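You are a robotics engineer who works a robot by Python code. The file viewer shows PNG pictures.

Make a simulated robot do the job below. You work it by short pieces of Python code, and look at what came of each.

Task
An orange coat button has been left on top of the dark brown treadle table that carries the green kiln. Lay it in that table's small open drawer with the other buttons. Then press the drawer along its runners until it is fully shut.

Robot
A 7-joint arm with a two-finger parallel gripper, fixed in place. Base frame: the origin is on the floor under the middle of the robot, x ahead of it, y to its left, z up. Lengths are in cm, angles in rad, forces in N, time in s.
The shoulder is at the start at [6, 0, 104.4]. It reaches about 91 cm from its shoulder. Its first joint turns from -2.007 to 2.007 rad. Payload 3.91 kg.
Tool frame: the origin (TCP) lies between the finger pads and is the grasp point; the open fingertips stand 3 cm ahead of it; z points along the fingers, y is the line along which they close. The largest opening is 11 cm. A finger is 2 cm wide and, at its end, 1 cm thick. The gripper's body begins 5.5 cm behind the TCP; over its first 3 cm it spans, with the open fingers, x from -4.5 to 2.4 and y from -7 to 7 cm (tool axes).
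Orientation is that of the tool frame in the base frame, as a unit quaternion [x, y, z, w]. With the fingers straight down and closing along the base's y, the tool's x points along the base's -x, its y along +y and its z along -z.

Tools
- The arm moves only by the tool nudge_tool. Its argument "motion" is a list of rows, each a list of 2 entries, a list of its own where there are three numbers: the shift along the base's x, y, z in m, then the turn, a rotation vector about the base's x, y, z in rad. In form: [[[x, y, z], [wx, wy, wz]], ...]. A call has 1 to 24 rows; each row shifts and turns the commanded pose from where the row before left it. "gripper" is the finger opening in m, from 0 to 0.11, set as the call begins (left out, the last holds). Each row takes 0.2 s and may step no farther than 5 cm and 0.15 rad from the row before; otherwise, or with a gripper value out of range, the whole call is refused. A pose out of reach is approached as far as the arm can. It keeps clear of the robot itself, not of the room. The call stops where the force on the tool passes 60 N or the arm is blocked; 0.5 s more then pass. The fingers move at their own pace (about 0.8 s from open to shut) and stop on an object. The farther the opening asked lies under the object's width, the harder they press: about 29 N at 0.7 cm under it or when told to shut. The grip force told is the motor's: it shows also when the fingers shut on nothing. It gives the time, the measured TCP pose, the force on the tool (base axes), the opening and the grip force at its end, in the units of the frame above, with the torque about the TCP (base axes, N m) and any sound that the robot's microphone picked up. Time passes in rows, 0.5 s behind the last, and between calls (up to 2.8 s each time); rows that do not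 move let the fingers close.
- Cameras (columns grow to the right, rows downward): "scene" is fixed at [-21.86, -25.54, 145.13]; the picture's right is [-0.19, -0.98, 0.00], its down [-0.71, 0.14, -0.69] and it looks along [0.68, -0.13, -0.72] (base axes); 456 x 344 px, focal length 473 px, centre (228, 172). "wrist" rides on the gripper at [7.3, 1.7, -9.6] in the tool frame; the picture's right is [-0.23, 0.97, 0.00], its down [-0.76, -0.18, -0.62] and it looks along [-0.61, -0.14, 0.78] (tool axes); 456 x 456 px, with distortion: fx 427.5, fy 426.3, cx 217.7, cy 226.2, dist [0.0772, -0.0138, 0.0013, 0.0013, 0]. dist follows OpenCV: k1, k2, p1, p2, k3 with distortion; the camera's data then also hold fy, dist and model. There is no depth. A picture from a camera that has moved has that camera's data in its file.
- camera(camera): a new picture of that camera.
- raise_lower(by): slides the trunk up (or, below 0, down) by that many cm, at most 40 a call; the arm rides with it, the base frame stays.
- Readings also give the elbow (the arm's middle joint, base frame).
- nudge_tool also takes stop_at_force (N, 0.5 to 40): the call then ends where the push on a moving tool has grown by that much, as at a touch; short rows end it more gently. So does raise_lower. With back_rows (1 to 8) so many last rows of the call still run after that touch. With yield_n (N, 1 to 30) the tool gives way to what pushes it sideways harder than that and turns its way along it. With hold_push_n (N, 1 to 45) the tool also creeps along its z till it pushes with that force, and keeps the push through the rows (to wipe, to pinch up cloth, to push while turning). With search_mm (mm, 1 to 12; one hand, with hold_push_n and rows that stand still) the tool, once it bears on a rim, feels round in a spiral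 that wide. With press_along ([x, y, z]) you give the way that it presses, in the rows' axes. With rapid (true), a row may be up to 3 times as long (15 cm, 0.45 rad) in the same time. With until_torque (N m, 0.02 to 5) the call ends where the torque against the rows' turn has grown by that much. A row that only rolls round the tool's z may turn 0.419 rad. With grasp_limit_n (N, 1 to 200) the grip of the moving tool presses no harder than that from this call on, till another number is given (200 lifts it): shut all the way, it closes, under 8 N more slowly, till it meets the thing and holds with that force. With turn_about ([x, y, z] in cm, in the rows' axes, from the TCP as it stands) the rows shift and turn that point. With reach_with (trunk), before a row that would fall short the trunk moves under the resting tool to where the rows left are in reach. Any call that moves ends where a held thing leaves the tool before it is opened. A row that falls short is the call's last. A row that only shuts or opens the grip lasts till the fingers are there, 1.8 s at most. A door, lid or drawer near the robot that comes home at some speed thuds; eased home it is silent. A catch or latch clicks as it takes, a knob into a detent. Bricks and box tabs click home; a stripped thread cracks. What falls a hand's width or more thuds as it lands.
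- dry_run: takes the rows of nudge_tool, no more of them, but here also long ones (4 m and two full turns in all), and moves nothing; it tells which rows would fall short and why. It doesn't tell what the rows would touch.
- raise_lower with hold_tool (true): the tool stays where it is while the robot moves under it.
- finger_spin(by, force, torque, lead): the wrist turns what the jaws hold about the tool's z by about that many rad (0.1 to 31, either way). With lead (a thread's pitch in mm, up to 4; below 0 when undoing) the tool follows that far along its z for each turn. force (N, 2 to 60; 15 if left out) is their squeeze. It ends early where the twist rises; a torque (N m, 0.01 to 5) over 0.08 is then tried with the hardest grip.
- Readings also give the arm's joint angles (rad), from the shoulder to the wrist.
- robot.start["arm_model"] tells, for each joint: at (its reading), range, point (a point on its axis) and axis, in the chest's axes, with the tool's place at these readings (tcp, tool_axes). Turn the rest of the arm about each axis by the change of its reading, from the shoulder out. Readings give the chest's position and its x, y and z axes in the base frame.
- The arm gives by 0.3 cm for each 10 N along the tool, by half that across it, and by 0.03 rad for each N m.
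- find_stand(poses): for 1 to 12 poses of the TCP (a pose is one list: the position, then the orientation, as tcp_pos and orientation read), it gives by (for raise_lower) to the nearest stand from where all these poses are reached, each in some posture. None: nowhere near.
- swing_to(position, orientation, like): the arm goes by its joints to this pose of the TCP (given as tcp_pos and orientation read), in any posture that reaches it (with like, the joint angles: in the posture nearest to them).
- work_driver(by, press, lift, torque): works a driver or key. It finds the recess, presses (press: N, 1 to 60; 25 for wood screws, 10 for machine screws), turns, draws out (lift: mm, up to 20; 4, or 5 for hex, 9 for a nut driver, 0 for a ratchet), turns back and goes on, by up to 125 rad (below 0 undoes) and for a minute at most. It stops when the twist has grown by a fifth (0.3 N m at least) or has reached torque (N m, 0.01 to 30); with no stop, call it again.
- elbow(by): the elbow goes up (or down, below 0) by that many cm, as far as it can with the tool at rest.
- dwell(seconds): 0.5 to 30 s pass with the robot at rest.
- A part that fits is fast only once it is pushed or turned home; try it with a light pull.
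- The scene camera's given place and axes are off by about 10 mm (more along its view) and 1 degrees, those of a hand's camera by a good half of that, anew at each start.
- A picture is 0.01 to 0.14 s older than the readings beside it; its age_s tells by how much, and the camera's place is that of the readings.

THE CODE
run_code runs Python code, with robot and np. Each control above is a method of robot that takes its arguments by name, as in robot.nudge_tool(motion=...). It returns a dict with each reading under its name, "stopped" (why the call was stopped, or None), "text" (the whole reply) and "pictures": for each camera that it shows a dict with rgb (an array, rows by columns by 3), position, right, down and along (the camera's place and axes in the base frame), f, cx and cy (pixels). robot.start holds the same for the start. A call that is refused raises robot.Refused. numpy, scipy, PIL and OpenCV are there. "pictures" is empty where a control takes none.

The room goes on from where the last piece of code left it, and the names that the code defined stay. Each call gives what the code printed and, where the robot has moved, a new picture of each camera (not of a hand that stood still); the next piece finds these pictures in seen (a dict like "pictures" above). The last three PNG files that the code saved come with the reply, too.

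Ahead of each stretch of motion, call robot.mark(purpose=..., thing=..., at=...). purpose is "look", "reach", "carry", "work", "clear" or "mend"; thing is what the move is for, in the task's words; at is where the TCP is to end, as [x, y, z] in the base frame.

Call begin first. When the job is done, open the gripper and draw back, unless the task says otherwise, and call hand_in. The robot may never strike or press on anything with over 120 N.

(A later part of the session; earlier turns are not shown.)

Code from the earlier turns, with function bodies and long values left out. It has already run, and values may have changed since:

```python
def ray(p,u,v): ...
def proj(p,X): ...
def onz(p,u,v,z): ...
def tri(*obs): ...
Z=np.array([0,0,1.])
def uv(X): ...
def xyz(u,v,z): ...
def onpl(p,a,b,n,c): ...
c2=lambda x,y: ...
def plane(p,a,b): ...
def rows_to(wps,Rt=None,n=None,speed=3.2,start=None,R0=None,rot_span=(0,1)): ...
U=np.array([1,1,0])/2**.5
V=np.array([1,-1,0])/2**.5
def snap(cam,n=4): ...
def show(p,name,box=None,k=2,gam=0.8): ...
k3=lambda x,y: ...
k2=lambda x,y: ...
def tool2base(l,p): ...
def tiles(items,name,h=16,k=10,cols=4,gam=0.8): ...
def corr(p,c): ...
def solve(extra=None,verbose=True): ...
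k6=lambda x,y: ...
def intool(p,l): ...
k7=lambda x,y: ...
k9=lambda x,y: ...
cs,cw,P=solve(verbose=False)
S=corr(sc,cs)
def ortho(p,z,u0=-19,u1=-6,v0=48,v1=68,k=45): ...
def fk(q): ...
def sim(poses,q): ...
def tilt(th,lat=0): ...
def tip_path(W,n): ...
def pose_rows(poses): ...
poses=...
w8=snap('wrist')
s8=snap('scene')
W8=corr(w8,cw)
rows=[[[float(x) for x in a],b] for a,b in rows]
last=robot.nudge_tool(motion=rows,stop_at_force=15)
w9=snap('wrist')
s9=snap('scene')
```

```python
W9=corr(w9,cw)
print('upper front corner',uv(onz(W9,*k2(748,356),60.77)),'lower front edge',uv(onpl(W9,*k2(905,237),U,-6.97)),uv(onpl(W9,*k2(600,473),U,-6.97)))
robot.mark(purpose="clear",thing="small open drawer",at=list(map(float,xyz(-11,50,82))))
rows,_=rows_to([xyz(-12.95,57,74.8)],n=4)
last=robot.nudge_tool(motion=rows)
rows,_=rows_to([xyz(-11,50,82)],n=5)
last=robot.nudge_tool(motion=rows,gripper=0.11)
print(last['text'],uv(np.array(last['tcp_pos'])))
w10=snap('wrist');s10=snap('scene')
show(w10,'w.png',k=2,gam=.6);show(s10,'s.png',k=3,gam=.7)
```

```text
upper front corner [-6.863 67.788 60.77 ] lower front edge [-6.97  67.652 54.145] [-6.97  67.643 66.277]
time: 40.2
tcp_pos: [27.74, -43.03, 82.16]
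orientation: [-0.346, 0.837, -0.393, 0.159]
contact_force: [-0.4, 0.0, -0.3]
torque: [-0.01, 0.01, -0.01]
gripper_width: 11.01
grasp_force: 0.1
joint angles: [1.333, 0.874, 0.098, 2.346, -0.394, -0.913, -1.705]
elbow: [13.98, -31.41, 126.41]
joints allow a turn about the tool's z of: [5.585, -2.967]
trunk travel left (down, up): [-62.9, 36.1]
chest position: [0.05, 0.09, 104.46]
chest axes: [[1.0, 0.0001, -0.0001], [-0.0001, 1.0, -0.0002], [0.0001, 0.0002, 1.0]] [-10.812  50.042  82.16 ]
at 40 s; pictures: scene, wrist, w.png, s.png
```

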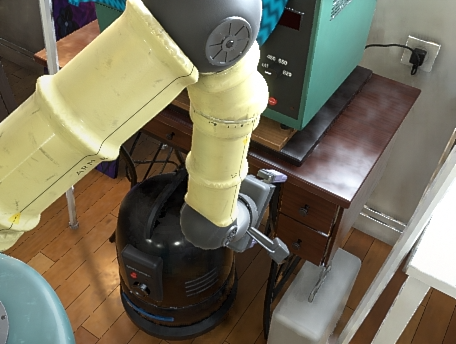

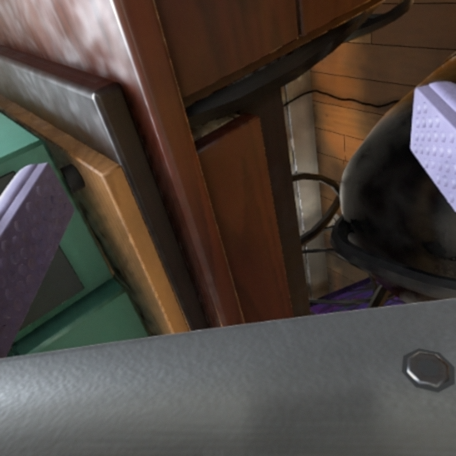

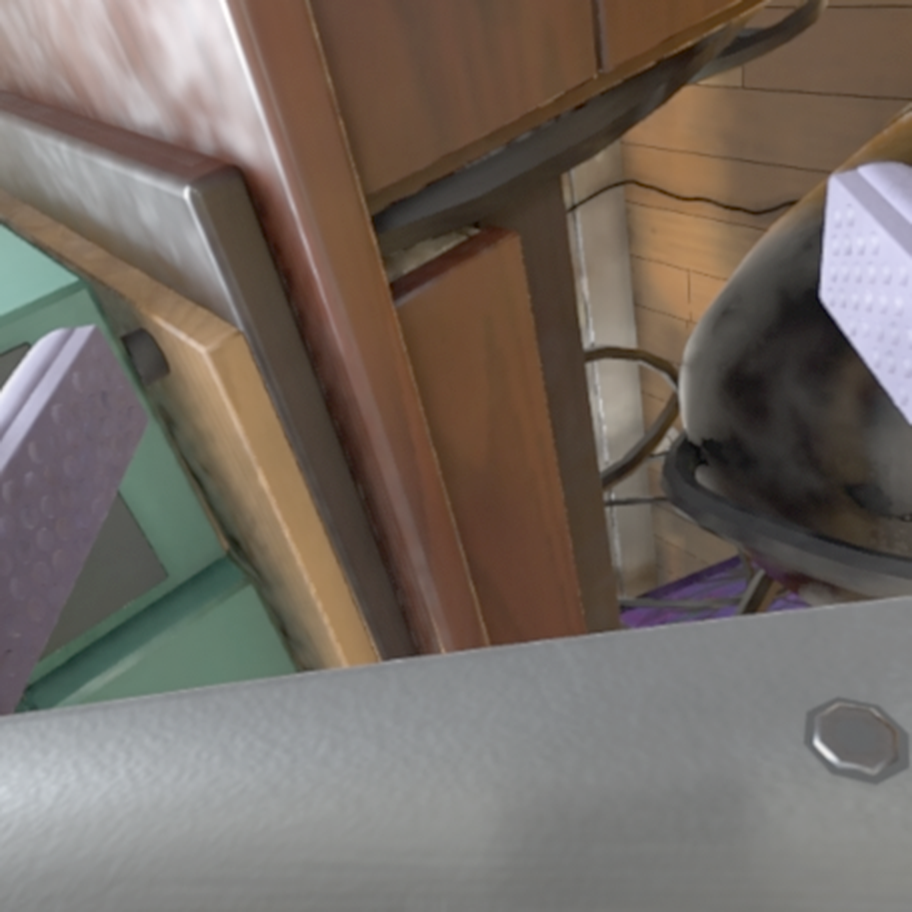

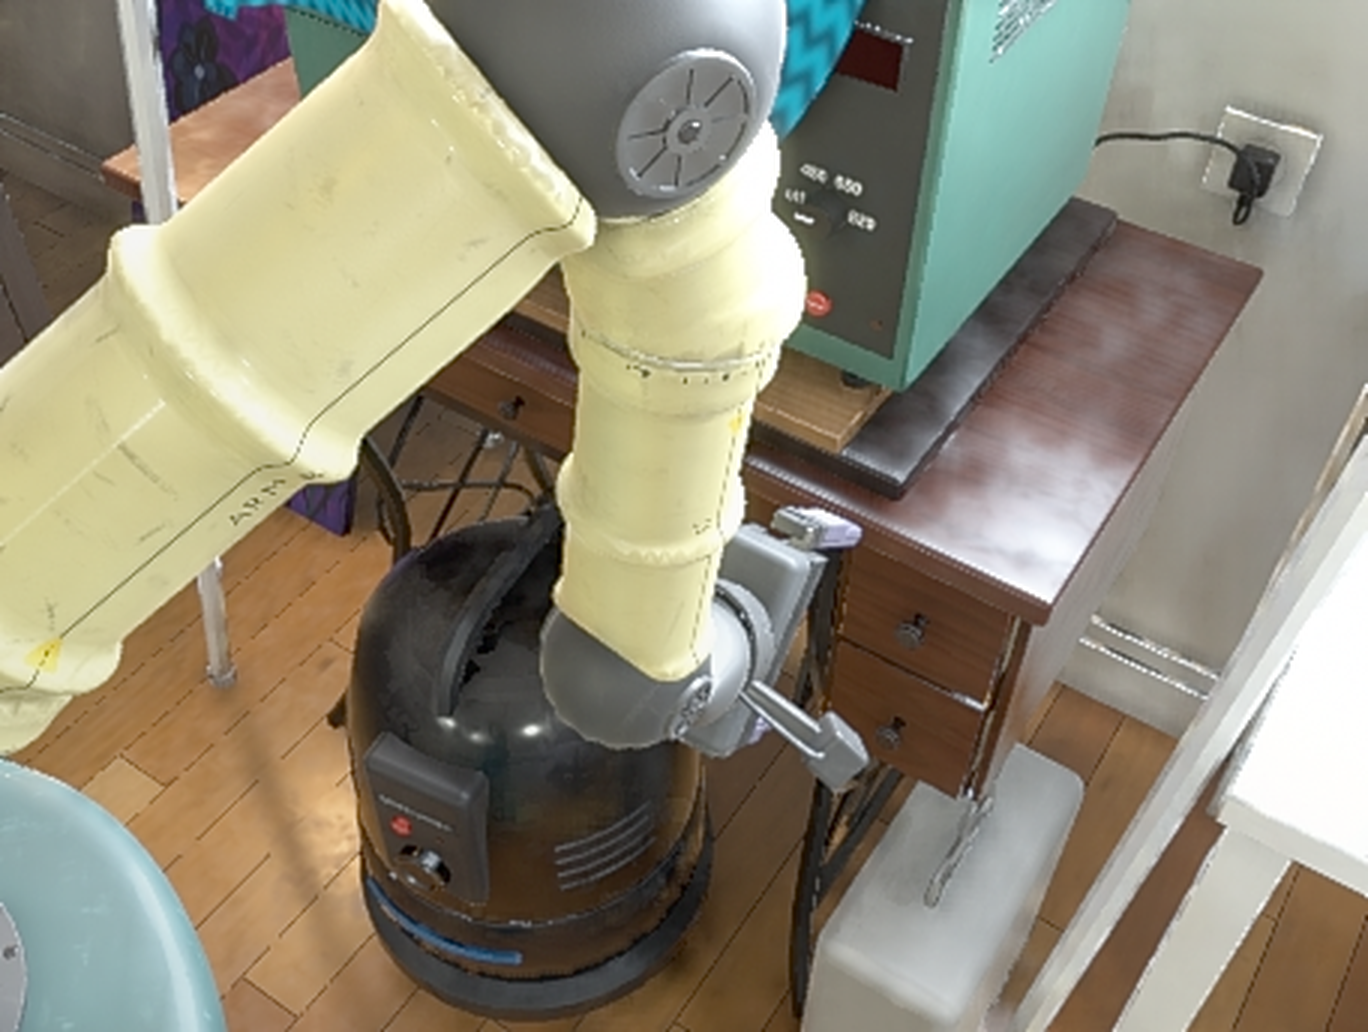

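```python
W10=corr(w10,cw)
for a in [(385,187),(480,136),(592,77),(610,69),(680,31)]: print(uv(onpl(W10,*k2(*a),U,-6.97)))
show(w10,'w.png',(170,0,400,130),k=5,gam=.55);show(s10,'s.png',(265,170,365,275),k=9,gam=.6)
```

```text
[-6.97  67.54  71.567]
[-6.97  67.722 66.932]
[-6.97  67.802 60.87 ]
[-6.97  67.677 59.97 ]
[-6.97  67.795 55.597]
at 40 s; pictures: w.png, s.png
```

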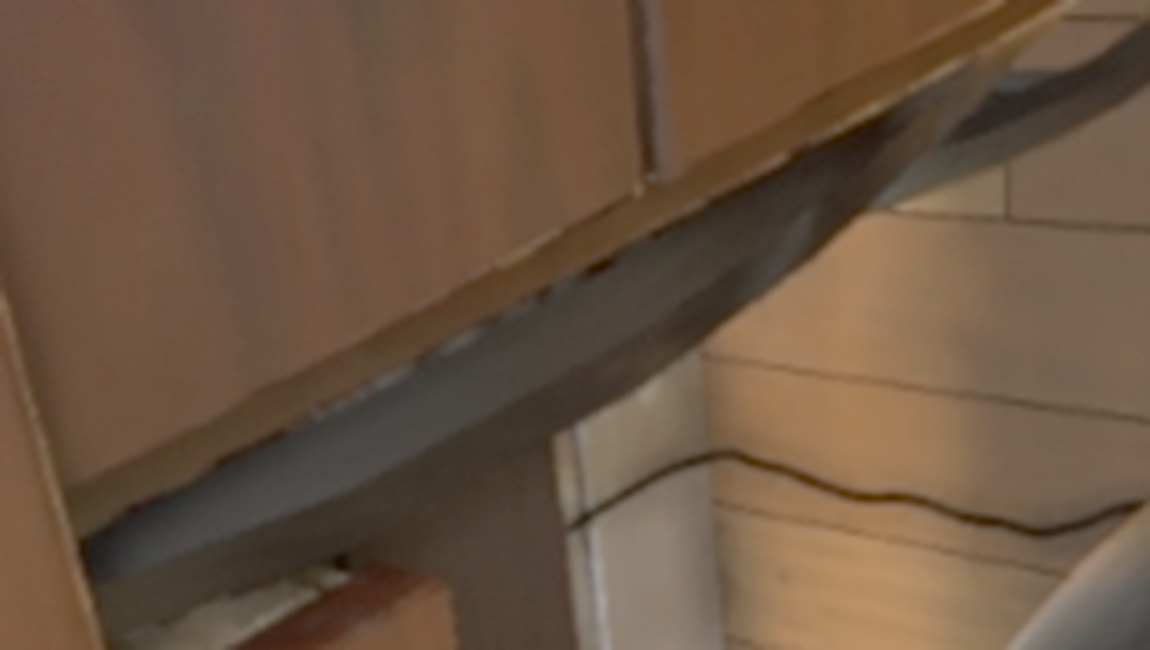

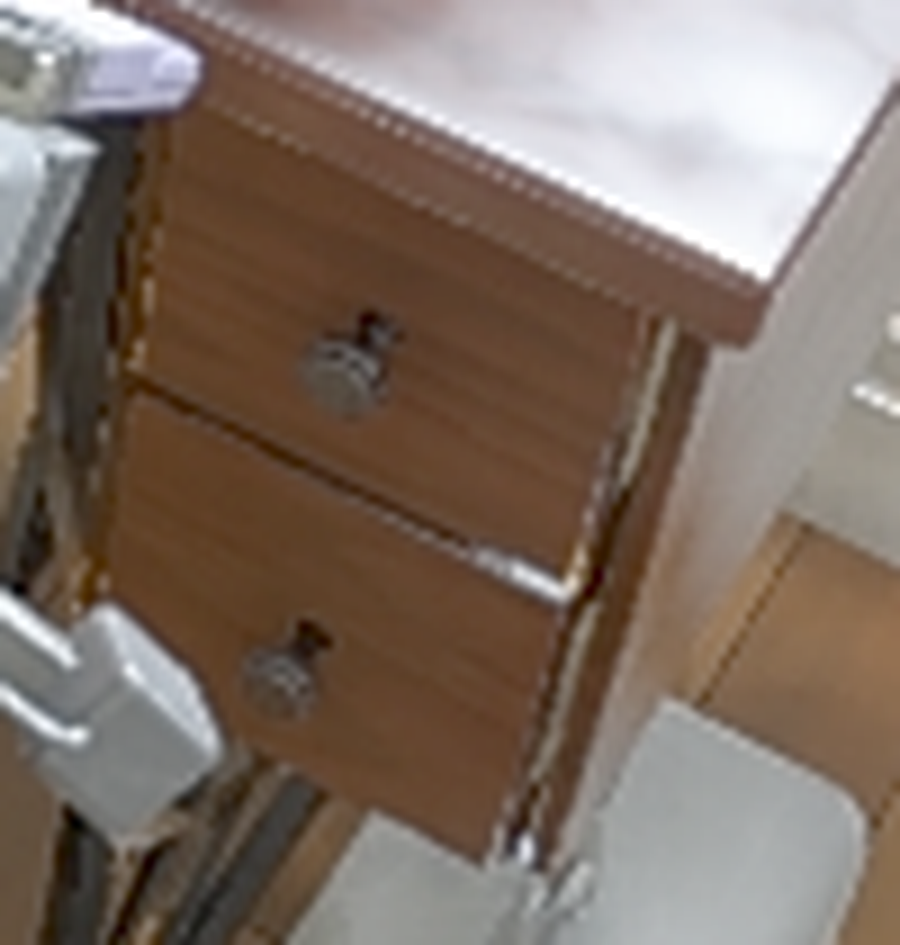

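Request:
hand_in()

```text
Handed in.
```

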